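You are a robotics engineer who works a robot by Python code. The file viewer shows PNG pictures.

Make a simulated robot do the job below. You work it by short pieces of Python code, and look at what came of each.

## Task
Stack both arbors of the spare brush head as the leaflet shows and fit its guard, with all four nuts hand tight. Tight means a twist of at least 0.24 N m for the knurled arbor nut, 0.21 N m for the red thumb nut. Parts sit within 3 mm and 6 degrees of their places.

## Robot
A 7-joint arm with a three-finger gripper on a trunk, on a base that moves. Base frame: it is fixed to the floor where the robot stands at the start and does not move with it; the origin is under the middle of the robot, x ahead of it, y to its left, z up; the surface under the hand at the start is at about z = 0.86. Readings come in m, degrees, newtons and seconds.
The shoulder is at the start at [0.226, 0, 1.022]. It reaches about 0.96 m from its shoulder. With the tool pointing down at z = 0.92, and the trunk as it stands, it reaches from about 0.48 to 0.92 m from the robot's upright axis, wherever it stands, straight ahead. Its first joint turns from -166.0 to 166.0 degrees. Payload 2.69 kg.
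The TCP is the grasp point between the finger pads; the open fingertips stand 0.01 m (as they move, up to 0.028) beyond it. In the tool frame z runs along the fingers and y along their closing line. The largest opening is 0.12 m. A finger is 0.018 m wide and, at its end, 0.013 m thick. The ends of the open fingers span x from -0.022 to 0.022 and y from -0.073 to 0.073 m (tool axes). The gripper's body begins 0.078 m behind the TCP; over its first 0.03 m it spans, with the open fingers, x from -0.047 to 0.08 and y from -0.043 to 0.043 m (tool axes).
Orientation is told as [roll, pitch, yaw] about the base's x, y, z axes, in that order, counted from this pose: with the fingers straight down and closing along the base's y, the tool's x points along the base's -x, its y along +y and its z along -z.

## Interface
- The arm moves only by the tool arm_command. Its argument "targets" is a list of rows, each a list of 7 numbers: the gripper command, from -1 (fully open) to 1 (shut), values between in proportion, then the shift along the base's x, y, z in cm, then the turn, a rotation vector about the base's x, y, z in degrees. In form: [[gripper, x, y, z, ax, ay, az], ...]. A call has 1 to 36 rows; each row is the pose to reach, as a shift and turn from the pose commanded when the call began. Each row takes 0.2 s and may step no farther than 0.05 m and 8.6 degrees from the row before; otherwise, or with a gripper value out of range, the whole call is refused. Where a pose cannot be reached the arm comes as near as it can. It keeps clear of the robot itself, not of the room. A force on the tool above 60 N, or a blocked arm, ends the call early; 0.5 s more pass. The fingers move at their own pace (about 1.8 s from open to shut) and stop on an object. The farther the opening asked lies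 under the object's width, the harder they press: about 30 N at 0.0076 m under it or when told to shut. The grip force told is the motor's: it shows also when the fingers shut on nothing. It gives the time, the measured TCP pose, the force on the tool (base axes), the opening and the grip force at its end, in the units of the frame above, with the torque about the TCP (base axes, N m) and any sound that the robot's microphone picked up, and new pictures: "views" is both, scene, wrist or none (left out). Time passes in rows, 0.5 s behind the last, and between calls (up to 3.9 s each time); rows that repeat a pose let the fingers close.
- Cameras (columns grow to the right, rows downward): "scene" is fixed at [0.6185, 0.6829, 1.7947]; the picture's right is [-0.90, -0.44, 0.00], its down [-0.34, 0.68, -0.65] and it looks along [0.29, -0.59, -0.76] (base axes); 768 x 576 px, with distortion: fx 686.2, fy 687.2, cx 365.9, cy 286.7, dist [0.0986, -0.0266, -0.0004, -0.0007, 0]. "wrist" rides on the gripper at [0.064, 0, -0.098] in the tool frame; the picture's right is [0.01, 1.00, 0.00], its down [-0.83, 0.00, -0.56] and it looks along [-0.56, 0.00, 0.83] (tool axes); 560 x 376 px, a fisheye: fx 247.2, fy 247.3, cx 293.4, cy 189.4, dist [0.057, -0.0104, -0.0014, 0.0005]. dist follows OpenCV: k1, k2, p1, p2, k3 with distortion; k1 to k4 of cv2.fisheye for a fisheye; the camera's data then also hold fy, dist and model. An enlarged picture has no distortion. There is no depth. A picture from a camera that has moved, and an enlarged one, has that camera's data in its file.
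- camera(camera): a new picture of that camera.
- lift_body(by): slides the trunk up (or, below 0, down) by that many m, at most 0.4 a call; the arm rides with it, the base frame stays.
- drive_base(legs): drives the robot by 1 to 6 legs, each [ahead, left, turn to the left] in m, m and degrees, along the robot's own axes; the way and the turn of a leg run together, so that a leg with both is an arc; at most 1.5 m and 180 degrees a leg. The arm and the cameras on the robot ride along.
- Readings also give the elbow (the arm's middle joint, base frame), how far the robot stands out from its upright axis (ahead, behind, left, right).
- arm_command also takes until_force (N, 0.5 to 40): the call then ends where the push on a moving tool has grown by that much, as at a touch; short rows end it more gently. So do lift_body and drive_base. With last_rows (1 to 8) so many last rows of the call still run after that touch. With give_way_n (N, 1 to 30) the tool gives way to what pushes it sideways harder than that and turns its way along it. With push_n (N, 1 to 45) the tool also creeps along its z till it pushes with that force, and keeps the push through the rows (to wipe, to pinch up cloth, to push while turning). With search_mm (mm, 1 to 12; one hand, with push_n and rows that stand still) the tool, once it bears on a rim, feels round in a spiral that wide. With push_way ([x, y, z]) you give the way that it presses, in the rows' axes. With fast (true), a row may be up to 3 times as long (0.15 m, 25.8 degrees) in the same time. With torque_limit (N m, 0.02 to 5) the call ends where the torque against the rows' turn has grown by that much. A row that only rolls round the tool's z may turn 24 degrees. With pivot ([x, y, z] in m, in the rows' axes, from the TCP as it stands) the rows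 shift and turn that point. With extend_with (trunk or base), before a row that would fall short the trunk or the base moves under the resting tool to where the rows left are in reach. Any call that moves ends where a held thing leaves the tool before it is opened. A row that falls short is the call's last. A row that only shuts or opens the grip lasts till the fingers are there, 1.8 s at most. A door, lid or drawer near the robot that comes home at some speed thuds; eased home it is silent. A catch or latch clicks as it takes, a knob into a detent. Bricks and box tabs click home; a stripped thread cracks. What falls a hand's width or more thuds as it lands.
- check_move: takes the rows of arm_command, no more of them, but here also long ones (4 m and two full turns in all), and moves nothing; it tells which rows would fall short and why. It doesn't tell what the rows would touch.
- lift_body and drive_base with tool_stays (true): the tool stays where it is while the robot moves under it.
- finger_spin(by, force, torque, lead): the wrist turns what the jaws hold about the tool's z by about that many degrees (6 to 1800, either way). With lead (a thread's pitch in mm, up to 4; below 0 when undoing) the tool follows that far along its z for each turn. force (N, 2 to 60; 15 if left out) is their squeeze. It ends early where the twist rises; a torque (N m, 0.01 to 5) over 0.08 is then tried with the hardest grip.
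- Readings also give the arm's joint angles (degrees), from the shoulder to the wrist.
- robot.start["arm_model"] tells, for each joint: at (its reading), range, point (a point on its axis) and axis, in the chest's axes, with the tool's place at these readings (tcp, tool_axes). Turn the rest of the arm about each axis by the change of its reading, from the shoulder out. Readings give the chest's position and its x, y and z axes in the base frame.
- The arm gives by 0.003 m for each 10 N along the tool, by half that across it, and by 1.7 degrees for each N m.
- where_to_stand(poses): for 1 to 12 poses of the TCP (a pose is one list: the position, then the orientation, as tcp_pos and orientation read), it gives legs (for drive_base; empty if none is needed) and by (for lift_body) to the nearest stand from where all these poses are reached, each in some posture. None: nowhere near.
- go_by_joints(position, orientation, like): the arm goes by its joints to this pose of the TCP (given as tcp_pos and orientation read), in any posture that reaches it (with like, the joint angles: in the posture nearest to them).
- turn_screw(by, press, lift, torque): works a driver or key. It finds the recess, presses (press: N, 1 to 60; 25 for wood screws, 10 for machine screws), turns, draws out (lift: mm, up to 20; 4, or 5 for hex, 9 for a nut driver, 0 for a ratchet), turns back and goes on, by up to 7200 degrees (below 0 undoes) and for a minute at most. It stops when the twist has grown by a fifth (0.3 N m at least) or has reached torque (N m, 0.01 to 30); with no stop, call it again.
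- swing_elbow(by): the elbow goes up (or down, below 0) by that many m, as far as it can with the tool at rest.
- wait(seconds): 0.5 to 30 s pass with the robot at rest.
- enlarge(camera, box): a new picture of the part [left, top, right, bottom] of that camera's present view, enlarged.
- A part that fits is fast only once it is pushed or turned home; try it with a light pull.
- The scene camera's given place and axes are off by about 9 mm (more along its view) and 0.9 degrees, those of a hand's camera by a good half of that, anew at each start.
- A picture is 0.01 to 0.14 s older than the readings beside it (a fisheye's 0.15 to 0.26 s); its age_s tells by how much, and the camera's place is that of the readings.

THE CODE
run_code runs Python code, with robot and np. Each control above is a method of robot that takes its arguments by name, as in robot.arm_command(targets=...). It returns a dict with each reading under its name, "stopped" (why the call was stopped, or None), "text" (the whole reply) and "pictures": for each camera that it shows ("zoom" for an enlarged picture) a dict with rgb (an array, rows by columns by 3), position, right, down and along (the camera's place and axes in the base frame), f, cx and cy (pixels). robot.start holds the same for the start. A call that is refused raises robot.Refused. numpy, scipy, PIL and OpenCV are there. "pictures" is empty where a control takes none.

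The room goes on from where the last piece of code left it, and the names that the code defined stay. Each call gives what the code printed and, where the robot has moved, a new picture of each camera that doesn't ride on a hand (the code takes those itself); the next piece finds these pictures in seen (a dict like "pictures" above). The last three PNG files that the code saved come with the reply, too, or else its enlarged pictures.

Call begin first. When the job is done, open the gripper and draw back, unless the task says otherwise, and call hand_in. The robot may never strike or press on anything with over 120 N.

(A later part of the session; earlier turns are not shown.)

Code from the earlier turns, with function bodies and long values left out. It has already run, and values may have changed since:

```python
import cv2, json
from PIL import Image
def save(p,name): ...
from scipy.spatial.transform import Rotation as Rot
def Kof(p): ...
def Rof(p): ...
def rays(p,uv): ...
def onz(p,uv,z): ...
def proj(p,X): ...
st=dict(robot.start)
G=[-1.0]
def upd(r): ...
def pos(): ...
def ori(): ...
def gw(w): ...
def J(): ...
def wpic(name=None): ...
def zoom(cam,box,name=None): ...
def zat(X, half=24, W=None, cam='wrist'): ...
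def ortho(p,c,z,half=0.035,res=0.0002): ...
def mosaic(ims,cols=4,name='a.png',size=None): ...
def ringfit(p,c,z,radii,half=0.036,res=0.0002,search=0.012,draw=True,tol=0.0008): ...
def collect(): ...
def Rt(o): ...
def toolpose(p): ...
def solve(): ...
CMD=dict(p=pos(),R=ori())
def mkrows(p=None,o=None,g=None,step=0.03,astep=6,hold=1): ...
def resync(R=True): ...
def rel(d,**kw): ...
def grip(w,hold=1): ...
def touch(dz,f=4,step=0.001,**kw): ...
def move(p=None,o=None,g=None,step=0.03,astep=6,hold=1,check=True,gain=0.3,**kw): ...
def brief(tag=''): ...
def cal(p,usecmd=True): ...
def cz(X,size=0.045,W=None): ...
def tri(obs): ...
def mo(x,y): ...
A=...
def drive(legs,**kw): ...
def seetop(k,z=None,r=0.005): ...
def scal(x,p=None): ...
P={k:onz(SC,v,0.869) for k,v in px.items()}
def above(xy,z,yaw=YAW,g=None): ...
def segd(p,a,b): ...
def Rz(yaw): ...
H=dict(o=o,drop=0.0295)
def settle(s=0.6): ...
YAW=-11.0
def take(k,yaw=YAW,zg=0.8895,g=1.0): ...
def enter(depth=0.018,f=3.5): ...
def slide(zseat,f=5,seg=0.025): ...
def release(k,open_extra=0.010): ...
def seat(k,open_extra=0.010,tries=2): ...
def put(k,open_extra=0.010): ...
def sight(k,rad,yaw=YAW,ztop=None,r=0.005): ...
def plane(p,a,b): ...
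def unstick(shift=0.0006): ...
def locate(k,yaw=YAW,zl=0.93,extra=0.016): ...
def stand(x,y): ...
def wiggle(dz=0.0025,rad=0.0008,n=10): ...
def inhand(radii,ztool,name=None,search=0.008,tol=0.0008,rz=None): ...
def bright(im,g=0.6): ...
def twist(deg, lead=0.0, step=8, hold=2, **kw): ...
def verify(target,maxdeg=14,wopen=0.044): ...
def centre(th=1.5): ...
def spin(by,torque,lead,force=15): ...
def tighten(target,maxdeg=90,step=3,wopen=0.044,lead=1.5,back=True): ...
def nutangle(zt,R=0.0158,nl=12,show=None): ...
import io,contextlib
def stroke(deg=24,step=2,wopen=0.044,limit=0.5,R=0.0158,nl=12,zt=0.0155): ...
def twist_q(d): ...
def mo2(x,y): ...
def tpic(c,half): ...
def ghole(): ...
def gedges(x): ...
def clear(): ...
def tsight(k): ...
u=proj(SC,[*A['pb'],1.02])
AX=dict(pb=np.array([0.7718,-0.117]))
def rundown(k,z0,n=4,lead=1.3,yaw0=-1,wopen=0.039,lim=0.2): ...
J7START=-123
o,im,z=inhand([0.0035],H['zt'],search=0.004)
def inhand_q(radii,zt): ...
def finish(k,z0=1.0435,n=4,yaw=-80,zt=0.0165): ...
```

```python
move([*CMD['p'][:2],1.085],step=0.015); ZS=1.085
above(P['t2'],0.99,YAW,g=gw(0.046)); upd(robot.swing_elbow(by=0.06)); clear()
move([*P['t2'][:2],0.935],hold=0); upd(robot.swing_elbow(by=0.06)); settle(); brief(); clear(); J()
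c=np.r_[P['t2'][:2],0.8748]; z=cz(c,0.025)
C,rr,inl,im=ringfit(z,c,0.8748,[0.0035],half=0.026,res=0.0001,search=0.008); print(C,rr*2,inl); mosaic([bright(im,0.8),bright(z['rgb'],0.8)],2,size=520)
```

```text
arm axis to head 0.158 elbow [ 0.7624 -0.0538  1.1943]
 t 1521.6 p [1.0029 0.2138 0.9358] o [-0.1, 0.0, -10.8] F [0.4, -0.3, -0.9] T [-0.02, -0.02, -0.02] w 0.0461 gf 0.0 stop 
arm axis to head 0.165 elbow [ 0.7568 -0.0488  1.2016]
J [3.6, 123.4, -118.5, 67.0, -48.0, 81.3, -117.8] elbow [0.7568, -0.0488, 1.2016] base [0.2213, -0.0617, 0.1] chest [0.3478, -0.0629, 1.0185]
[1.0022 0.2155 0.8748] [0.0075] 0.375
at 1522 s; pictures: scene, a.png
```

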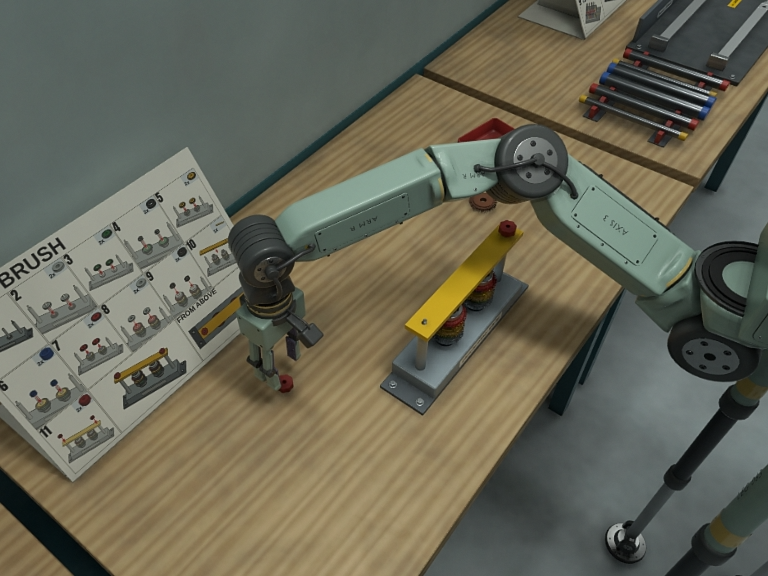

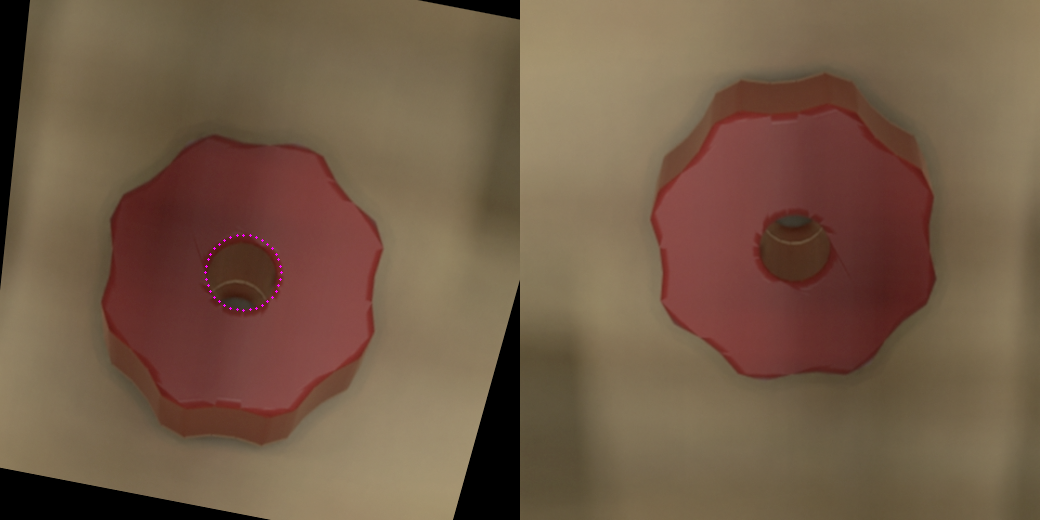

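```python
P['t2']=C-[0.0003,0,0]
move([*P['t2'][:2],0.912],[0,0,-11.9],hold=0); upd(robot.swing_elbow(by=0.06)); clear()
im=take('t2',yaw=-11.9); o,im,z=inhand([0.0035],H['zt'],search=0.004); mosaic([bright(im,0.8),bright(z['rgb'],0.8)],2,size=560,name='c.png')
tsight('pa')
```

```text
arm axis to head 0.160 elbow [ 0.7636 -0.0512  1.1977]
arm axis to head 0.124 elbow [ 0.7809 -0.0734  1.1567]
gripped t 1526.4 p [1.0025 0.2151 0.8897] o [0.0, 0.0, -11.8] F [-0.5, 0.0, 0.3] T [-0.03, -0.02, 0.0] w 0.0273 gf 30.5 stop 
lifted t 1527.9 p [1.0022 0.2142 0.9191] o [0.0, 0.0, -11.8] F [0.0, -0.3, -1.0] T [0.01, 0.02, -0.05] w 0.0273 gf 30.0 stop 
in hand (fwd,left) mm [1.3363 0.5518] dia [7.452] inl 0.38
in hand (fwd,left) mm [1.1072 0.6403] dia [7.7005] inl 0.53
stud [0.8157 0.108  1.0225] [-0.331  -0.4588  0.    ] [3.8972] 0.9861111111111112
in hand (fwd,left) mm [1.2774 0.5645] dia [6.6874] inl 0.64
over t 1533.7 p [0.8147 0.108  1.0565] o [0.0, -0.2, -10.8] F [1.0, -0.7, -0.2] T [-0.04, -0.01, 0.02] w 0.0273 gf 30.1 stop 
 t 1537.4 p [0.8147 0.1077 1.0493] o [0.0, -0.1, -10.8] F [-1.2, 0.0, 0.6] T [-0.03, 0.0, 0.01] w 0.0273 gf 30.6 stop stopped in row 16: the force on the tool changed by as much 
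underside 1.0196399999999999
 t 1539.1 p [0.8146 0.1076 1.0492] o [0.0, -0.2, -10.8] F [0.7, -0.2, 5.0] T [0.0, -0.03, -0.05] w 0.0273 gf 30.0 stop 
in hand (fwd,left) mm [1.2677 0.5342] dia [6.7492] inl 0.68
at 1539 s; pictures: scene, c.png, b.png, a.png
```

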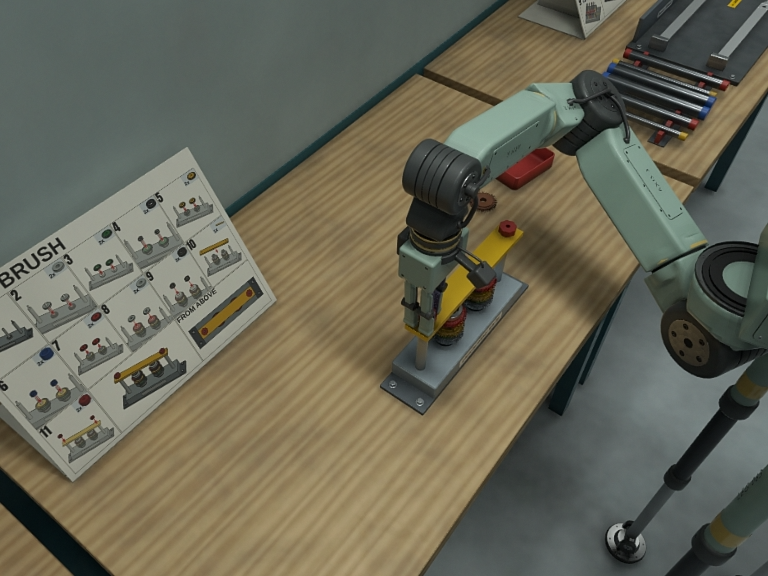

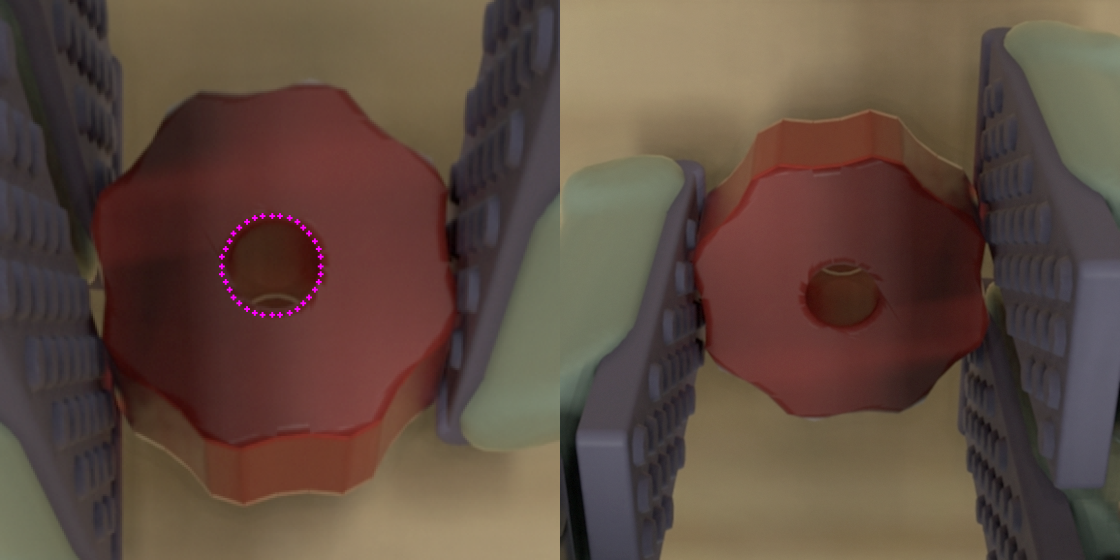

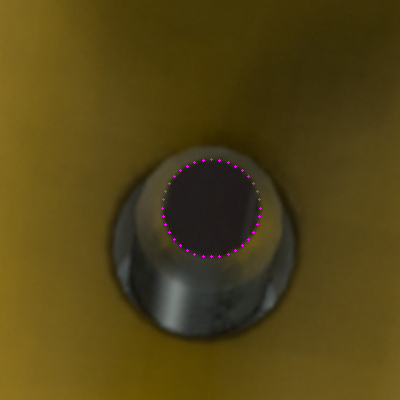

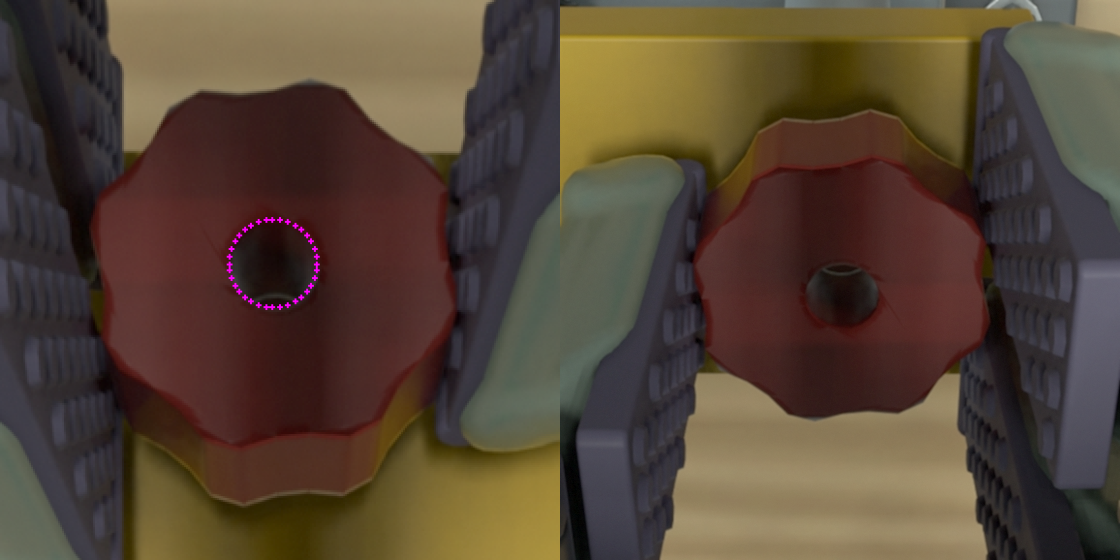

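```python
for rad in (0.0009,0.0012,0.0014):
    wiggle(0.0,rad,n=12); settle(1); brief()
    if st['force'][2]<1.5: break
    rel([0,0,-0.0005],gain=0,hold=0)
centre()
r=touch(0.006,f=4,step=0.0006,gain=0); brief(); print('underside',CMD['p'][2]-H['drop'],CMD['p']); settle(1); brief()
o,im,z=inhand([0.0035],H['zt'],search=0.004); mosaic([bright(im,0.8),bright(z['rgb'],0.8)],2,size=560)
```

```text
wiggle t 1542.4 p [0.8143 0.1075 1.0492] o [0.0, -0.2, -10.8] F [0.6, -0.2, 3.7] T [0.01, 0.01, -0.02] w 0.0273 gf 30.2 stop 
 t 1543.4 p [0.8142 0.1075 1.0492] o [0.0, -0.2, -10.8] F [1.0, 0.3, 5.3] T [0.0, 0.0, -0.01] w 0.0273 gf 30.1 stop 
wiggle t 1547.0 p [0.8152 0.1101 1.0486] o [-0.1, -0.3, -10.9] F [1.4, -1.6, 4.5] T [-0.06, -0.02, 0.01] w 0.0273 gf 29.8 stop 
 t 1548.0 p [0.8151 0.1102 1.0486] o [-0.1, -0.3, -10.8] F [0.6, -1.5, 4.6] T [-0.04, -0.05, 0.02] w 0.0273 gf 30.1 stop 
wiggle t 1551.7 p [0.8133 0.1082 1.0474] o [0.2, 0.1, -11.0] F [0.1, -0.3, 7.2] T [-0.01, 0.0, 0.03] w 0.0273 gf 29.6 stop 
 t 1552.7 p [0.8133 0.1083 1.0474] o [0.2, 0.1, -11.0] F [1.0, -0.2, 6.3] T [0.0, -0.08, 0.0] w 0.0273 gf 29.6 stop 
 t 1554.4 p [0.8145 0.1084 1.0478] o [0.2, 0.2, -10.9] F [-0.1, -0.4, 3.4] T [-0.02, -0.01, -0.03] w 0.0273 gf 29.9 stop stopped in row 4: the force on the tool changed by as much a
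underside 1.01814 [0.8145 0.108  1.0478]
 t 1555.4 p [0.8144 0.1084 1.0478] o [0.1, 0.2, -11.0] F [-0.2, 0.5, 2.5] T [-0.01, -0.03, 0.0] w 0.0273 gf 29.5 stop 
in hand (fwd,left) mm [1.3635 0.5721] dia [6.7759] inl 0.62
at 1555 s; pictures: scene, a.png
```

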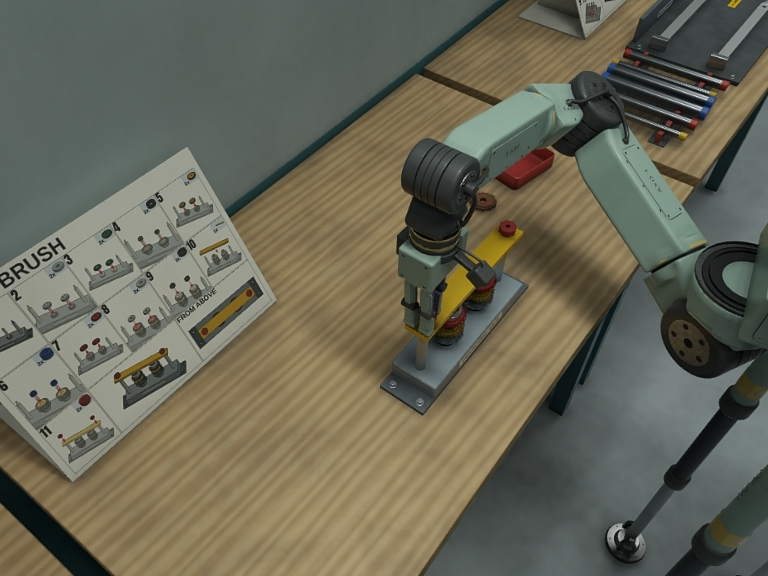

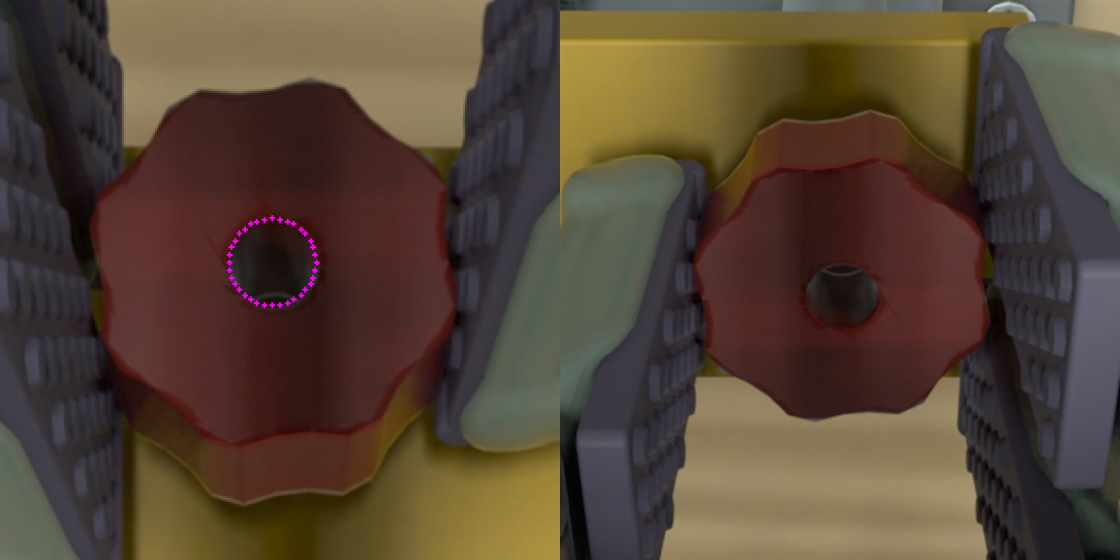

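```python
rel([0,0,0.002],gain=0,hold=0); rel([0.0008,0,0],gain=0); settle(0.8); brief()
r=touch(0.008,f=5,step=0.0006,gain=0); brief(); print('underside',CMD['p'][2]-H['drop'],CMD['p'])
rel([0,0,-0.0015],gain=0,hold=0,step=0.001); settle(1); brief()
o,im,z=inhand([0.0035],H['zt'],search=0.004); mosaic([bright(im,0.8),bright(z['rgb'],0.8)],2,size=560)
```

```text
t 1557.1 p [0.815  0.1096 1.0491] o [0.1, 0.3, -11.0] F [-0.3, -0.3, -0.4] T [-0.02, -0.03, -0.02] w 0.0273 gf 29.6 stop 
 t 1559.1 p [0.8151 0.1097 1.0472] o [0.1, 0.3, -11.0] F [0.4, -0.5, 0.6] T [-0.03, 0.0, 0.04] w 0.0273 gf 29.8 stop stopped in row 7: the force on the tool changed by as much a
underside 1.01754 [0.8153 0.108  1.0472]
 t 1560.6 p [0.815  0.1097 1.0472] o [0.2, 0.2, -11.0] F [-0.3, 0.0, 4.8] T [-0.03, 0.0, 0.01] w 0.0273 gf 30.0 stop 
in hand (fwd,left) mm [1.363  0.5572] dia [6.7837] inl 0.62
at 1561 s; pictures: scene, a.png
```

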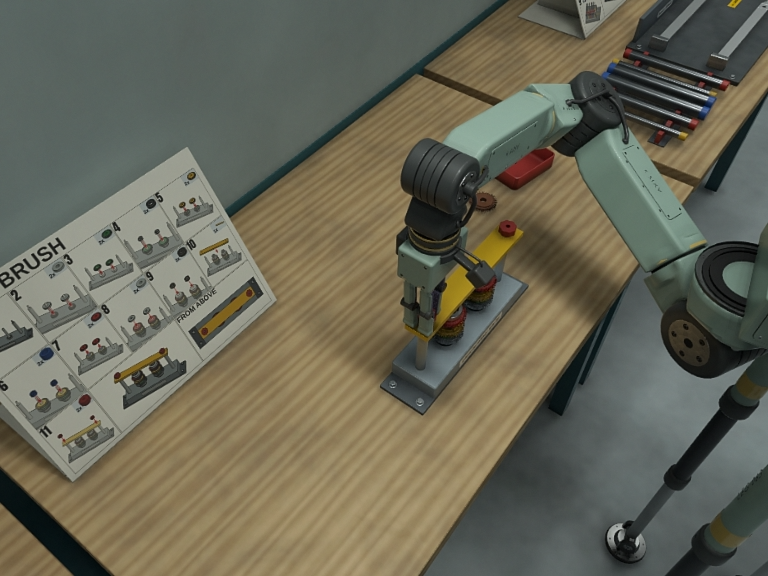

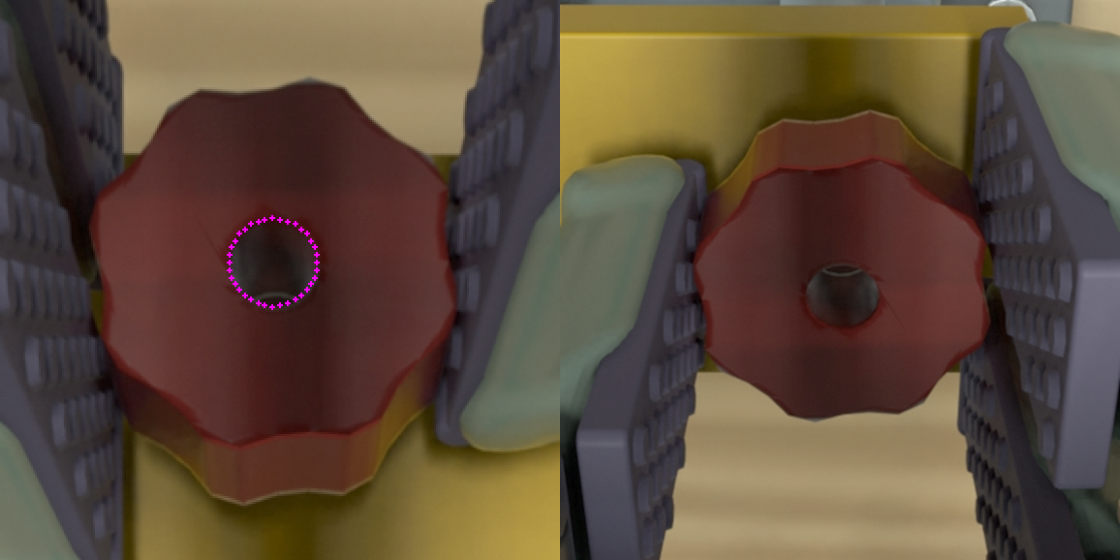

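```python
for i in range(4):
    r=twist(62,1.3,torque_limit=0.18)
    if r['stopped']: break
    centre()
    if st['force'][2]<2.5:
        r=touch(0.005,f=3,step=0.0006,gain=0); rel([0,0,-0.001],gain=0,hold=0); settle(0.6); brief(' follow')
print(CMD['p']); J()
rel([0,0,0.0032],gain=0,hold=0,step=0.001); settle(1); brief('pull')
rel([0,0,-0.0018],gain=0,hold=0)
o,im,z=inhand([0.0035],H['zt'],search=0.004); mosaic([bright(im,0.8),bright(z['rgb'],0.8)],2,size=560)
```

```text
twist t 1562.7 p [0.8149 0.1099 1.0472] o [0.1, 0.2, -73.1] F [1.0, -0.2, 5.0] T [-0.07, 0.0, 0.02] w 0.0273 gf 29.8 stop 
twist t 1565.0 p [0.815  0.1097 1.0451] o [0.1, 0.0, -135.2] F [-0.3, -1.0, -0.5] T [-0.01, 0.0, -0.01] w 0.0273 gf 30.0 stop 
 follow t 1567.4 p [0.8152 0.1075 1.0442] o [0.0, -0.3, -135.1] F [-2.6, -1.9, 3.5] T [-0.07, 0.06, 0.01] w 0.0273 gf 29.8 stop 
twist t 1569.5 p [0.8146 0.108  1.0439] o [0.0, 0.0, 163.1] F [0.4, 0.8, 2.8] T [-0.03, -0.01, 0.01] w 0.0273 gf 30.0 stop 
twist t 1571.6 p [0.8151 0.1103 1.0443] o [0.0, -0.1, 101.0] F [1.9, 3.8, 3.2] T [0.0, 0.05, -0.01] w 0.0273 gf 29.3 stop 
[0.8156 0.1085 1.0428]
J [38.5, 118.4, -68.6, 107.7, -56.0, 99.0, 156.6] elbow [0.7119, -0.2319, 1.2018] base [0.2213, -0.0617, 0.1] chest [0.3471, -0.0632, 1.0192]
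pull t 1573.9 p [0.8151 0.1103 1.0443] o [0.0, -0.1, 101.0] F [1.9, 1.6, -4.7] T [0.03, -0.01, -0.02] w 0.0273 gf 30.2 stop 
in hand (fwd,left) mm [1.5291 0.5154] dia [6.8014] inl 0.68
at 1574 s; pictures: scene, a.png
```

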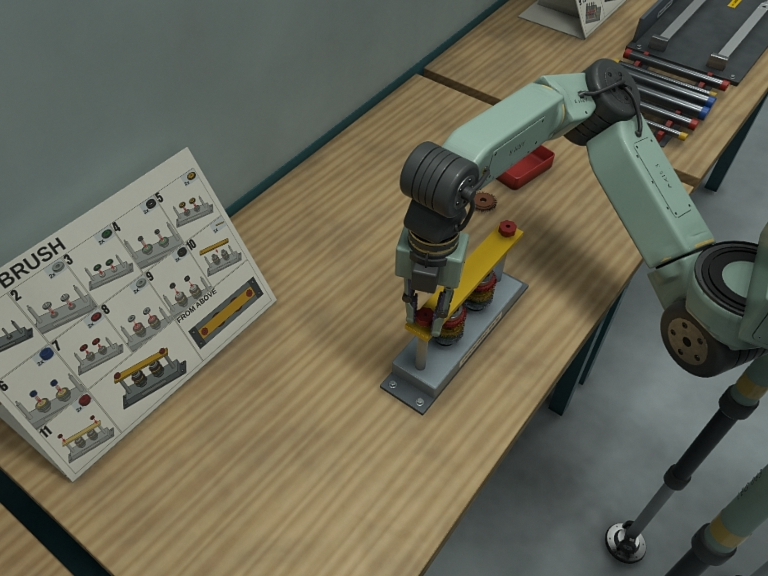

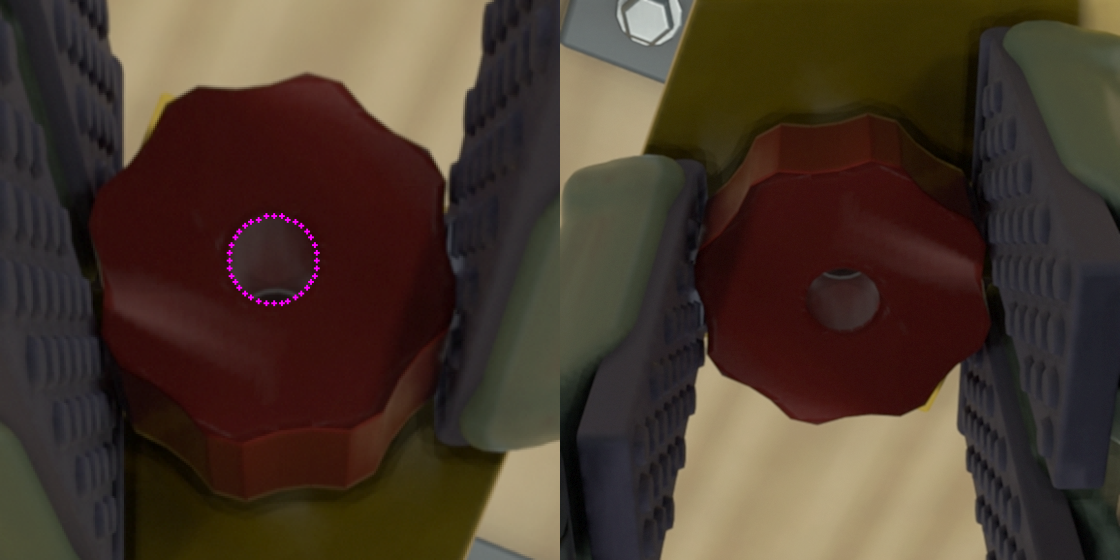

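```python
AX['pa']=np.array([0.8152,0.1083]); J7START=-118
print(rundown('pa',1.0447,n=6,lead=0.9,yaw0=15))
o,im,z=inhand([0.0035],H['zt'],search=0.004); mosaic([bright(im,0.8),bright(z['rgb'],0.8)],2,size=560)
```

```text
grip t 1580.8 p [0.8158 0.1071 1.0456] o [0.0, 0.2, 15.1] F [0.6, -2.9, -0.4] T [-0.04, -0.03, 0.02] w 0.0273 gf 29.5 stop 
twist t 1583.5 p [0.8141 0.1078 1.0452] o [0.1, 0.2, -53.2] F [-0.7, 3.5, -0.1] T [0.12, 0.09, 0.03] w 0.0273 gf 29.9 stop 
twist t 1586.2 p [0.8156 0.1083 1.0441] o [0.0, 0.4, -121.1] F [0.6, 2.6, -0.4] T [0.02, -0.02, 0.03] w 0.0273 gf 30.1 stop 
twist t 1588.9 p [0.8156 0.1094 1.0442] o [0.0, 0.5, 170.6] F [3.5, -0.4, 0.8] T [0.02, -0.05, 0.06] w 0.0273 gf 30.1 stop 
twist t 1591.5 p [0.8171 0.1088 1.0454] o [0.0, 0.3, 102.6] F [2.2, -2.0, 0.2] T [-0.01, -0.06, 0.0] w 0.0273 gf 29.4 stop 
grip t 1598.4 p [0.8149 0.1076 1.0452] o [0.0, 0.2, 15.0] F [-0.4, -1.8, -0.2] T [0.01, 0.01, 0.0] w 0.0264 gf 29.8 stop 
twist t 1600.7 p [0.815  0.1079 1.0455] o [0.1, 0.1, -53.3] F [-0.3, 0.0, 0.1] T [-0.01, -0.02, 0.02] w 0.0264 gf 29.4 stop 
twist t 1603.0 p [0.8151 0.1083 1.0453] o [0.3, 0.0, -121.3] F [-1.9, 3.4, -0.3] T [0.03, -0.16, 0.02] w 0.0264 gf 30.4 stop 
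twist t 1605.6 p [0.8155 0.1087 1.0451] o [0.1, 0.2, 170.9] F [3.4, 1.1, 0.4] T [-0.12, -0.02, 0.01] w 0.0264 gf 29.9 stop 
twist t 1608.3 p [0.8163 0.1102 1.0445] o [0.3, 0.2, 102.9] F [0.3, 0.8, 0.4] T [-0.05, 0.07, 0.0] w 0.0264 gf 29.9 stop 
grip t 1614.9 p [0.8148 0.1081 1.0446] o [0.1, -0.1, 14.9] F [-0.7, -0.1, -0.3] T [0.0, 0.0, 0.0] w 0.0272 gf 29.9 stop 
twist t 1617.2 p [0.8145 0.1088 1.0444] o [0.1, 0.3, -53.1] F [-4.5, 1.3, -0.5] T [0.07, -0.05, 0.01] w 0.0272 gf 29.4 stop 
twist t 1619.9 p [0.8134 0.1089 1.0438] o [0.2, 0.2, -121.3] F [1.3, 4.7, -0.3] T [0.01, -0.15, 0.04] w 0.0272 gf 29.6 stop 
twist t 1622.5 p [0.8165 0.109  1.044 ] o [0.1, 0.4, 170.6] F [3.8, -0.9, 0.8] T [-0.06, -0.04, 0.05] w 0.0272 gf 30.2 stop 
twist t 1625.2 p [0.8154 0.1072 1.0443] o [0.2, 0.2, 102.9] F [2.0, -2.3, -0.3] T [0.0, 0.01, 0.01] w 0.0272 gf 29.8 stop 
grip t 1632.2 p [0.8143 0.1084 1.0435] o [0.1, 0.1, 14.9] F [0.0, -0.5, -0.1] T [-0.06, 0.04, -0.01] w 0.0267 gf 29.6 stop 
twist t 1634.5 p [0.8138 0.1087 1.0434] o [0.1, 0.2, -53.1] F [0.3, 0.3, 0.0] T [0.05, -0.1, -0.03] w 0.0267 gf 29.6 stop 
twist t 1636.8 p [0.8138 0.1093 1.0432] o [0.0, 0.2, -121.0] F [-2.5, 2.8, 0.0] T [-0.03, -0.13, 0.03] w 0.0267 gf 30.0 stop 
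twist t 1640.3 p [0.8161 0.1084 1.0434] o [0.3, 0.0, 170.9] F [-0.2, -0.4, 0.4] T [-0.1, 0.0, -0.02] w 0.0267 gf 29.4 stop 
twist t 1642.6 p [0.817  0.1082 1.0448] o [0.0, 0.0, 102.7] F [2.9, 1.2, 0.1] T [-0.01, -0.01, 0.02] w 0.0267 gf 29.8 stop 
grip t 1650.3 p [0.8159 0.1072 1.045 ] o [0.0, -0.1, 15.1] F [0.0, -0.4, 0.3] T [-0.02, -0.04, -0.03] w 0.0271 gf 29.8 stop 
twist t 1652.6 p [0.8153 0.1073 1.0448] o [0.1, -0.1, -53.0] F [-0.3, 0.1, -0.3] T [0.0, -0.01, -0.03] w 0.0271 gf 29.6 stop 
twist t 1654.9 p [0.8145 0.1067 1.0443] o [0.1, 0.1, -121.3] F [-1.7, 3.3, -0.1] T [-0.07, -0.08, 0.04] w 0.0271 gf 30.0 stop 
twist t 1658.0 p [0.8149 0.107  1.0441] o [0.1, 0.0, 170.9] F [-0.6, 0.3, 0.3] T [0.06, -0.02, 0.0] w 0.0271 gf 29.7 stop 
twist t 1661.0 p [0.817  0.1088 1.0445] o [0.1, -0.1, 132.3] F [1.0, 0.3, -0.4] T [-0.01, 0.01, -0.11] w 0.0271 gf 29.5 stop stopped in row 6: the torque grew by the amount asked; the c
   stopped in row 6: the torque grew by the amount asked; the commanded pose is now the measured one
(4, 3)
in hand (fwd,left) mm [0.698  0.7032] dia [7.0951] inl 0.46
at 1661 s; pictures: scene, a.png
```

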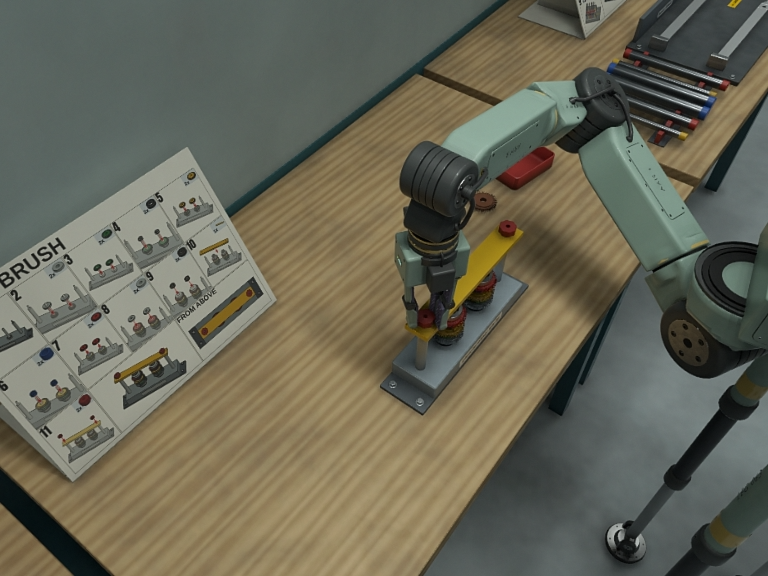

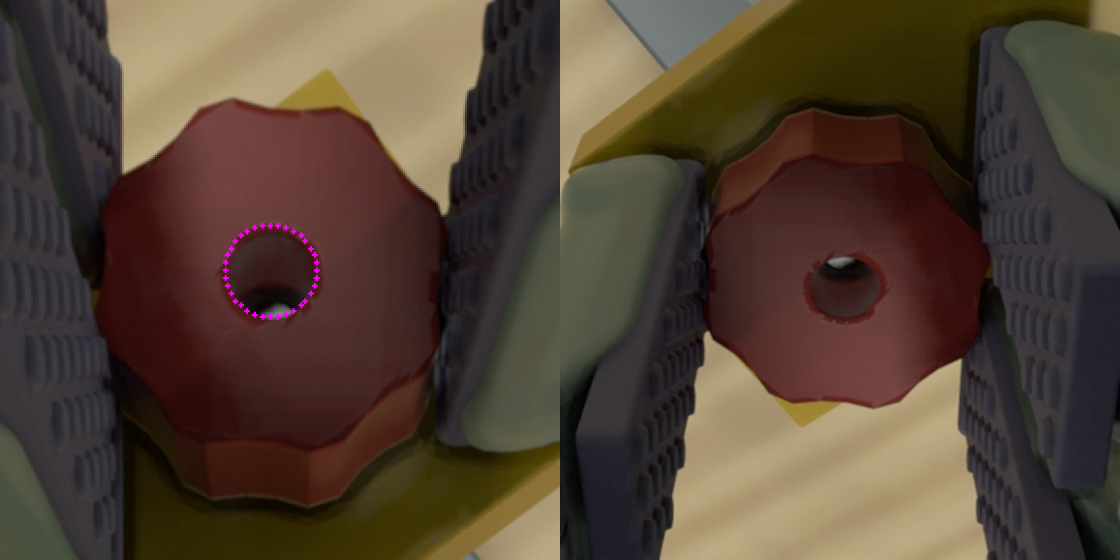

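```python
grip(0.040,1); resync(); AX['pa']=np.array([0.8153,0.1083])
move([*AX['pa'],1.0445],gain=0.2); twist_q(-140)
finish('pa',n=2)
```

```text
lobe angle (world, ccw) 16.1  amp 0.66  rms 0.42
Tz [0.21, 0.27, 0.21, 0.24, 0.2, 0.24, 0.24, 0.28, 0.25, 0.3, 0.16, 0.29]
lobe angle (world, ccw) 37.3  amp 0.59  rms 0.68
Tz [0.25, 0.29, 0.3, 0.31, 0.34, 0.31, 0.29, 0.28, 0.3, 0.32, 0.32, 0.34]
lobe angle (world, ccw) 20.3  amp 0.71  rms 0.36
at 1689 s; pictures: scene, a.png
```

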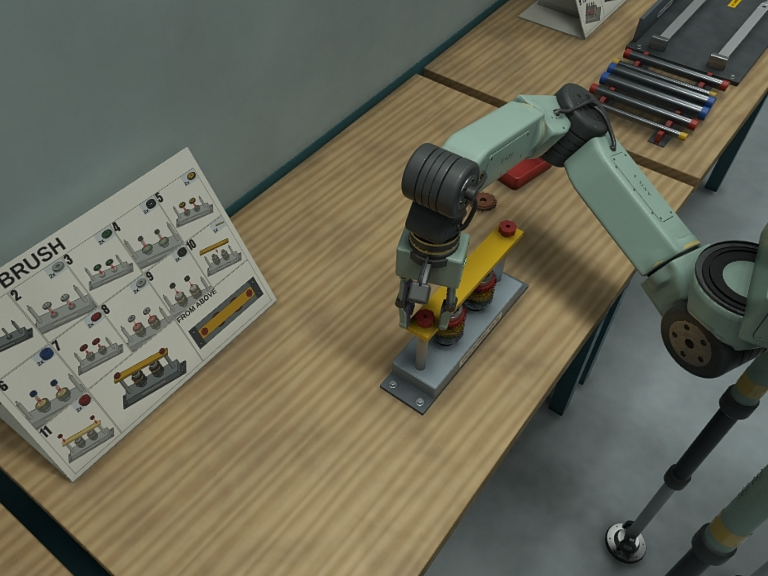

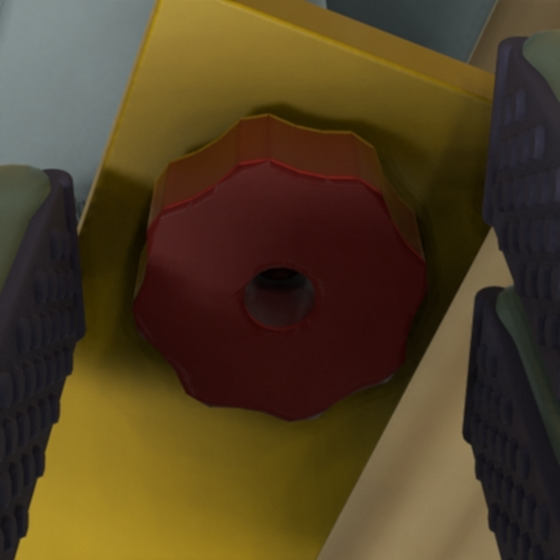

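```python
move([*AX['pa'],1.0435],[0,0,-68],gain=0.3)
G[0]=1.0; upd(robot.arm_command(targets=[[1.0,0,0,0,0,0,0]]*3)); settle(1); brief('grip')
tot=0
for i in range(8):
    upd(robot.arm_command(targets=[[1.0,0,0,0,0,0,-1.0]]*4)); tot+=1; CMD['R']=Rot.from_euler('z',-1,degrees=True)*CMD['R']
    print(tot,'yaw',st['orientation'][2],'Tz',st['wrist_torque'][2],'F',st['force'])
settle(1); print('held',st['wrist_torque'])
for i in range(5):
    upd(robot.arm_command(targets=[[1.0,0,0,0,0,0,-2.0]])); tot+=2; CMD['R']=Rot.from_euler('z',-2,degrees=True)*CMD['R']
    print(tot,'yaw',st['orientation'][2],'Tz',st['wrist_torque'][2],'F',st['force'])
    if st['wrist_torque'][2]>0.42: break
settle(1); print('held',st['wrist_torque'])
grip(0.040,1); move([*AX['pa'],1.0435],[0,0,-80],gain=0.3); settle(0.5); a,z=nutangle(0.0165,R=0.0138,nl=8); save(z,'a.png')
```

```text
grip t 1691.8 p [0.8151 0.1093 1.0433] o [0.0, 0.1, -67.8] F [2.5, 0.3, -0.4] T [0.01, 0.02, 0.08] w 0.0272 gf 30.2 stop 
1 yaw -68.5 Tz 0.16 F [3.5, 1.7, 0.4]
2 yaw -69.4 Tz 0.21 F [3.0, 2.7, 0.0]
3 yaw -70.5 Tz 0.2 F [3.7, 3.6, -0.1]
4 yaw -71.6 Tz 0.14 F [3.4, 3.8, -0.5]
5 yaw -72.3 Tz 0.13 F [2.2, 3.5, 1.5]
6 yaw -73.4 Tz 0.21 F [2.4, 3.4, 0.4]
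7 yaw -74.2 Tz 0.11 F [2.9, 4.2, 0.1]
8 yaw -75.4 Tz 0.17 F [3.0, 4.6, -0.3]
held [0.1, -0.17, 0.11]
10 yaw -77.2 Tz 0.26 F [2.8, 3.6, 0.2]
12 yaw -79.0 Tz 0.32 F [2.5, 3.0, -0.4]
14 yaw -81.0 Tz 0.36 F [4.4, 1.4, 0.1]
16 yaw -83.0 Tz 0.34 F [3.8, 1.2, 0.1]
18 yaw -84.9 Tz 0.35 F [3.6, 2.8, -0.4]
held [0.02, 0.03, 0.16]
lobe angle (world, ccw) 9.4  amp 0.56  rms 0.53
at 1705 s; pictures: scene, a.png
```

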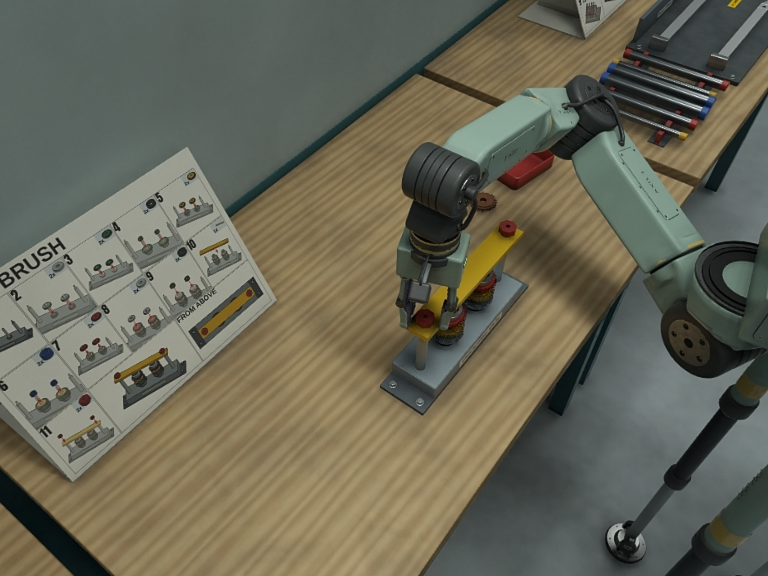

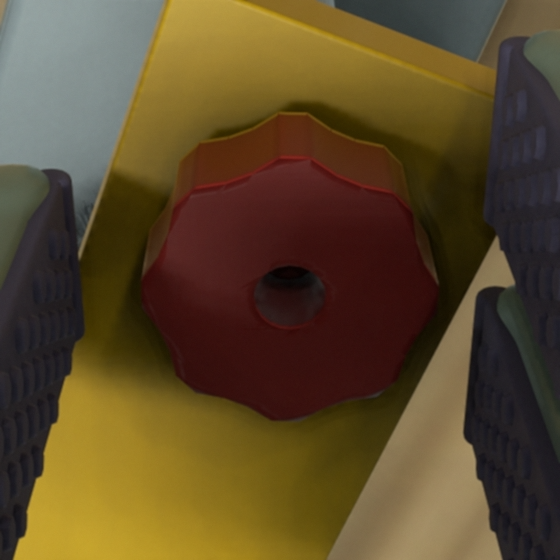

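```python
def stroke2(deg=16,step=2,wopen=0.040):
    G[0]=1.0; upd(robot.arm_command(targets=[[1.0,0,0,0,0,0,0]]*3)); settle(0.6); centre(2); Ts=[]; tot=0
    while tot<deg:
        F=np.array(st['force']); d=np.where(np.abs(F)>2,F*np.array([0.0001,0.0001,0.0002]),0)
        upd(robot.arm_command(targets=[[1.0,*[float(x) for x in d*100],0,0,-step]])); tot+=step; CMD['R']=Rot.from_euler('z',-step,degrees=True)*CMD['R']; CMD['p']=CMD['p']+d
        Ts.append(st['wrist_torque'][2])
        for l in st['text'].split('\n'):
            if any(w in l for w in('sound','heard','crack','click')): print(l)
        if Ts[-1]>=0.46: break
    hs=[]
    for j in range(3): settle(1); hs.append(st['wrist_torque'][2])
    print('Tz',Ts,'held',hs); grip(wopen,1)
    return hs
def probe(k,n,a,yaw=-80):
    for i in range(n):
        y0=yaw+((a+22.5-yaw+22.5+8)%45-22.5)-8+4   # start near the flats
        move([*AX[k],1.0435],[0,0,y0],gain=0.3); hs=stroke2(12)
        move([*AX[k],1.0435],[0,0,yaw],gain=0.3); settle(0.5); a2,z=nutangle(0.0165,R=0.0138,nl=8); adv=(a-a2+15)%45-15; print('advanced %.1f'%adv); a=a2
        if adv<1.5 or hs[-1]>0.25: break
    save(z,'a.png'); return a
a=probe('pa',2,a)
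```

```text
Tz [0.28, 0.31, 0.22, 0.31, 0.31, 0.33] held [0.13, 0.1, 0.06]
lobe angle (world, ccw) 7.0  amp 0.54  rms 0.61
advanced 2.4
Tz [0.24, 0.31, 0.33, 0.31, 0.31, 0.25] held [0.15, 0.1, 0.05]
lobe angle (world, ccw) 4.6  amp 0.51  rms 0.62
advanced 2.4
at 1729 s; pictures: scene, a.png
```

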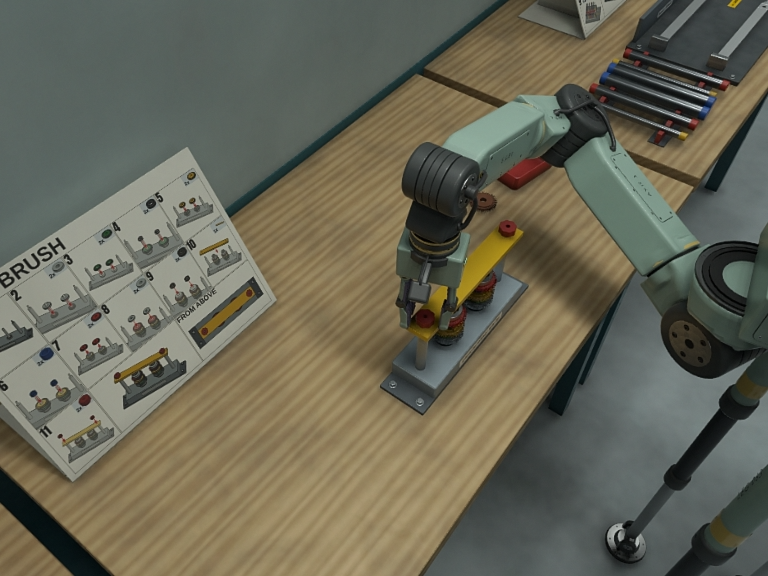

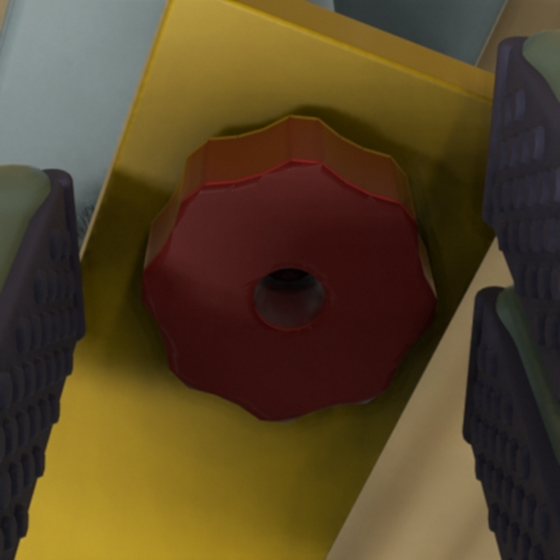

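```python
move([*CMD['p'][:2],ZS],step=0.015); above(AX['pb'],1.07,-80); move([*AX['pb'],1.0435],[0,0,-80],until_force=5); move([*AX['pb'],1.0435],[0,0,-80]); settle(0.5); brief()
a,z=nutangle(0.0165,R=0.0138,nl=8)
a=probe('pb',1,a)
```

```text
t 1735.3 p [ 0.7713 -0.1187  1.0426] o [0.1, 0.0, -80.1] F [0.1, 0.3, 0.2] T [-0.03, -0.01, 0.01] w 0.0399 gf 0.1 stop 
lobe angle (world, ccw) 28.3  amp 0.63  rms 0.63
Tz [0.31, 0.27, 0.32, 0.33, 0.34, 0.34] held [0.14, 0.07, 0.1]
lobe angle (world, ccw) 26.2  amp 0.65  rms 0.61
advanced 2.1
at 1746 s; pictures: scene, a.png
```

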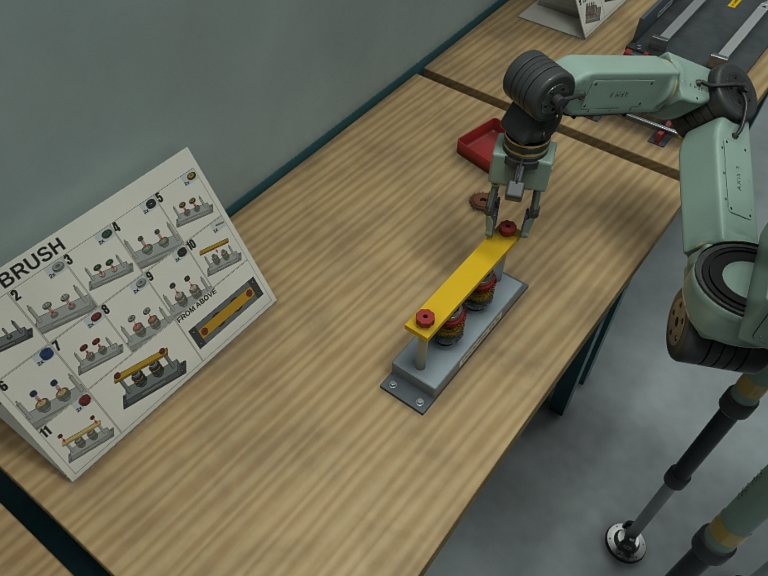

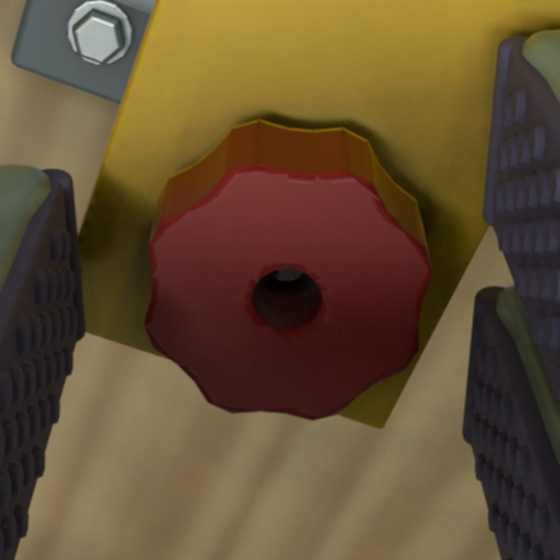

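```python
move([*CMD['p'][:2],ZS],step=0.015); above([0.70,0.0],ZS,YAW,g=-1)
stand(0.12,-0.06)
move([0.63,0.025,ZS],[0,0,YAW])
p,o=[0.63,0.025,0.985],[0,-25,YAW]
t=robot.check_move(targets=mkrows(p,o))['text']; print(t)
if 'every row' in t: move(p,o,until_force=5)
settle(); brief()
Image.fromarray(cv2.resize(cv2.rotate(bright(cz([0.794,-0.004,0.97],0.15)['rgb'],0.8),cv2.ROTATE_180),(840,840),interpolation=cv2.INTER_CUBIC)).save('a.png')
ims=[cv2.rotate(bright(cz([*A[k],1.012],0.03)['rgb'],0.8),cv2.ROTATE_180) for k in ('pa','pb')]; mosaic(ims,2,'b.png')
move([0.62,0.0,1.08],[0,0,YAW]); move([0.58,-0.25,1.08],[0,0,-20]); settle(); brief(); J()
zoom('scene',[360,200,560,420],'c.png')
```

```text
drive t 1751.0 p [0.6002 0.0013 1.087 ] o [0.2, -0.1, -11.2] F [-0.9, -0.3, 0.7] T [-0.01, -0.03, 0.01] w 0.1193 gf 0.2 stop 
J [58.5, 111.7, -44.5, 124.4, -43.9, 109.6, -85.4] elbow [0.5402, -0.326, 1.1756] base [0.1197, -0.0584, -0.0] chest [0.2472, -0.0587, 1.0188]
every row is in reach
 t 1757.2 p [0.629  0.0253 0.984 ] o [0.1, -25.0, -11.0] F [0.7, -0.8, 0.4] T [0.02, -0.01, 0.02] w 0.1193 gf 0.0 stop 
 t 1761.6 p [ 0.5801 -0.2498  1.0786] o [-0.1, 0.2, -19.8] F [0.9, -0.4, -0.6] T [0.02, -0.01, -0.01] w 0.1193 gf 0.1 stop 
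J [105.8, 109.6, -49.2, 119.9, -50.0, 111.6, -130.9] elbow [0.2812, -0.3854, 1.1604] base [0.1203, -0.0595, 0.1] chest [0.2472, -0.0589, 1.0181]
at 1762 s; pictures: scene, a.png, b.png, c.png
```

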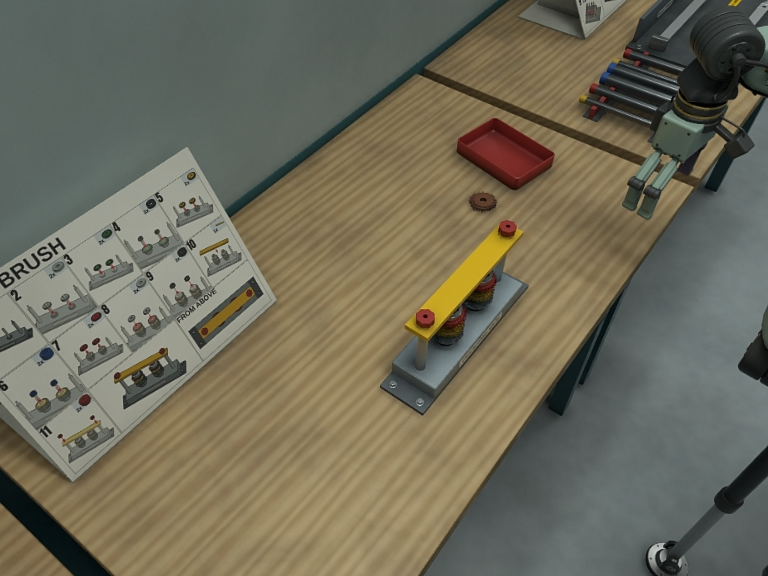

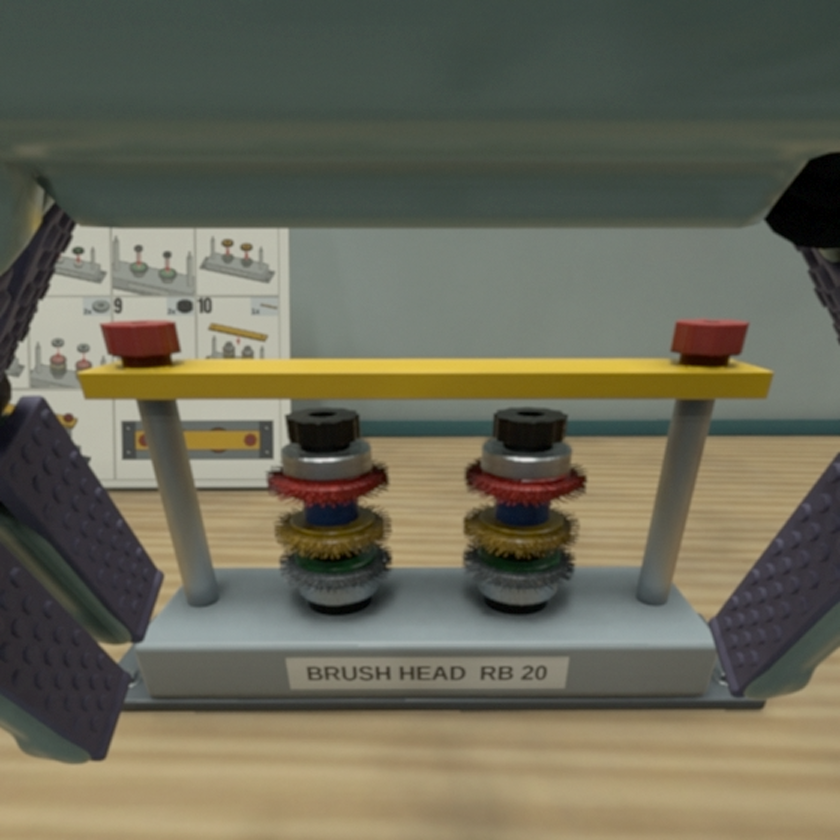

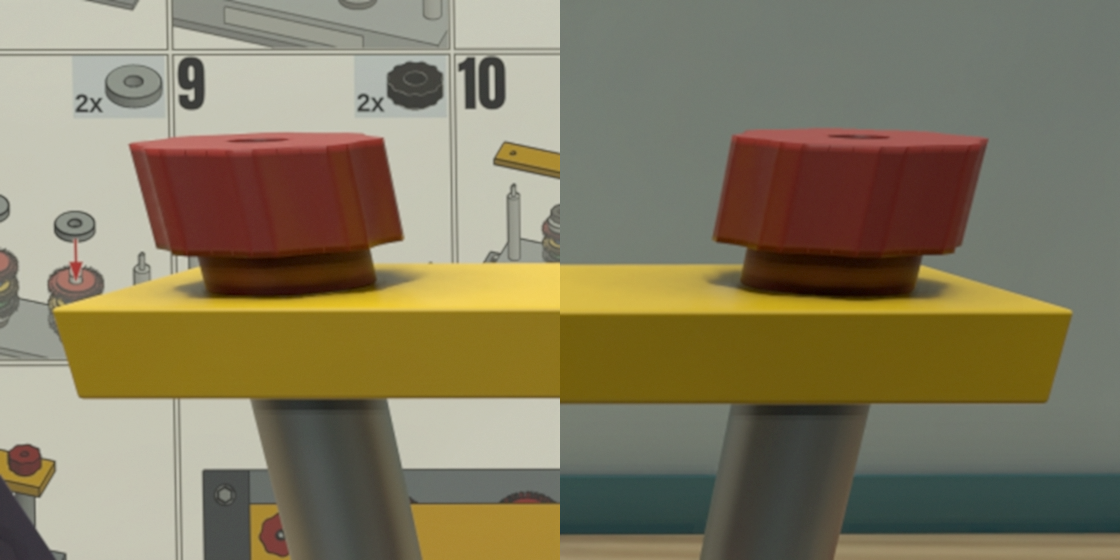

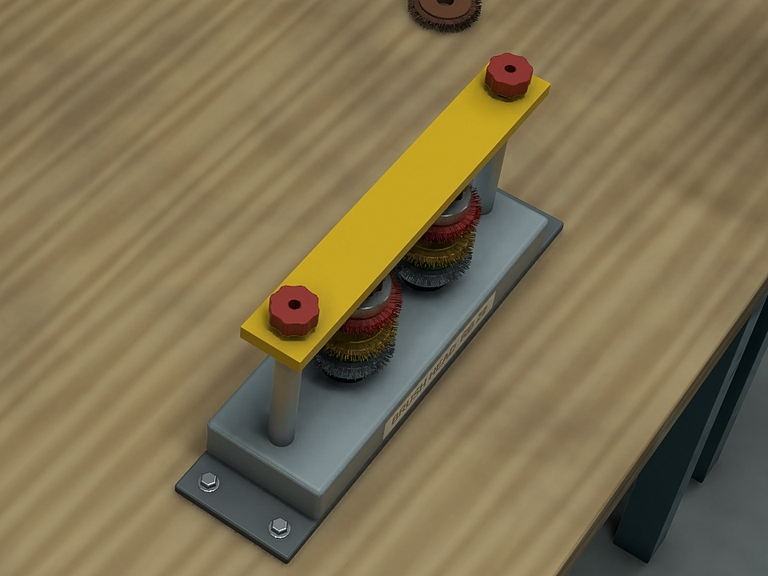

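Request:
hand_in()

```text
Handed in.
```

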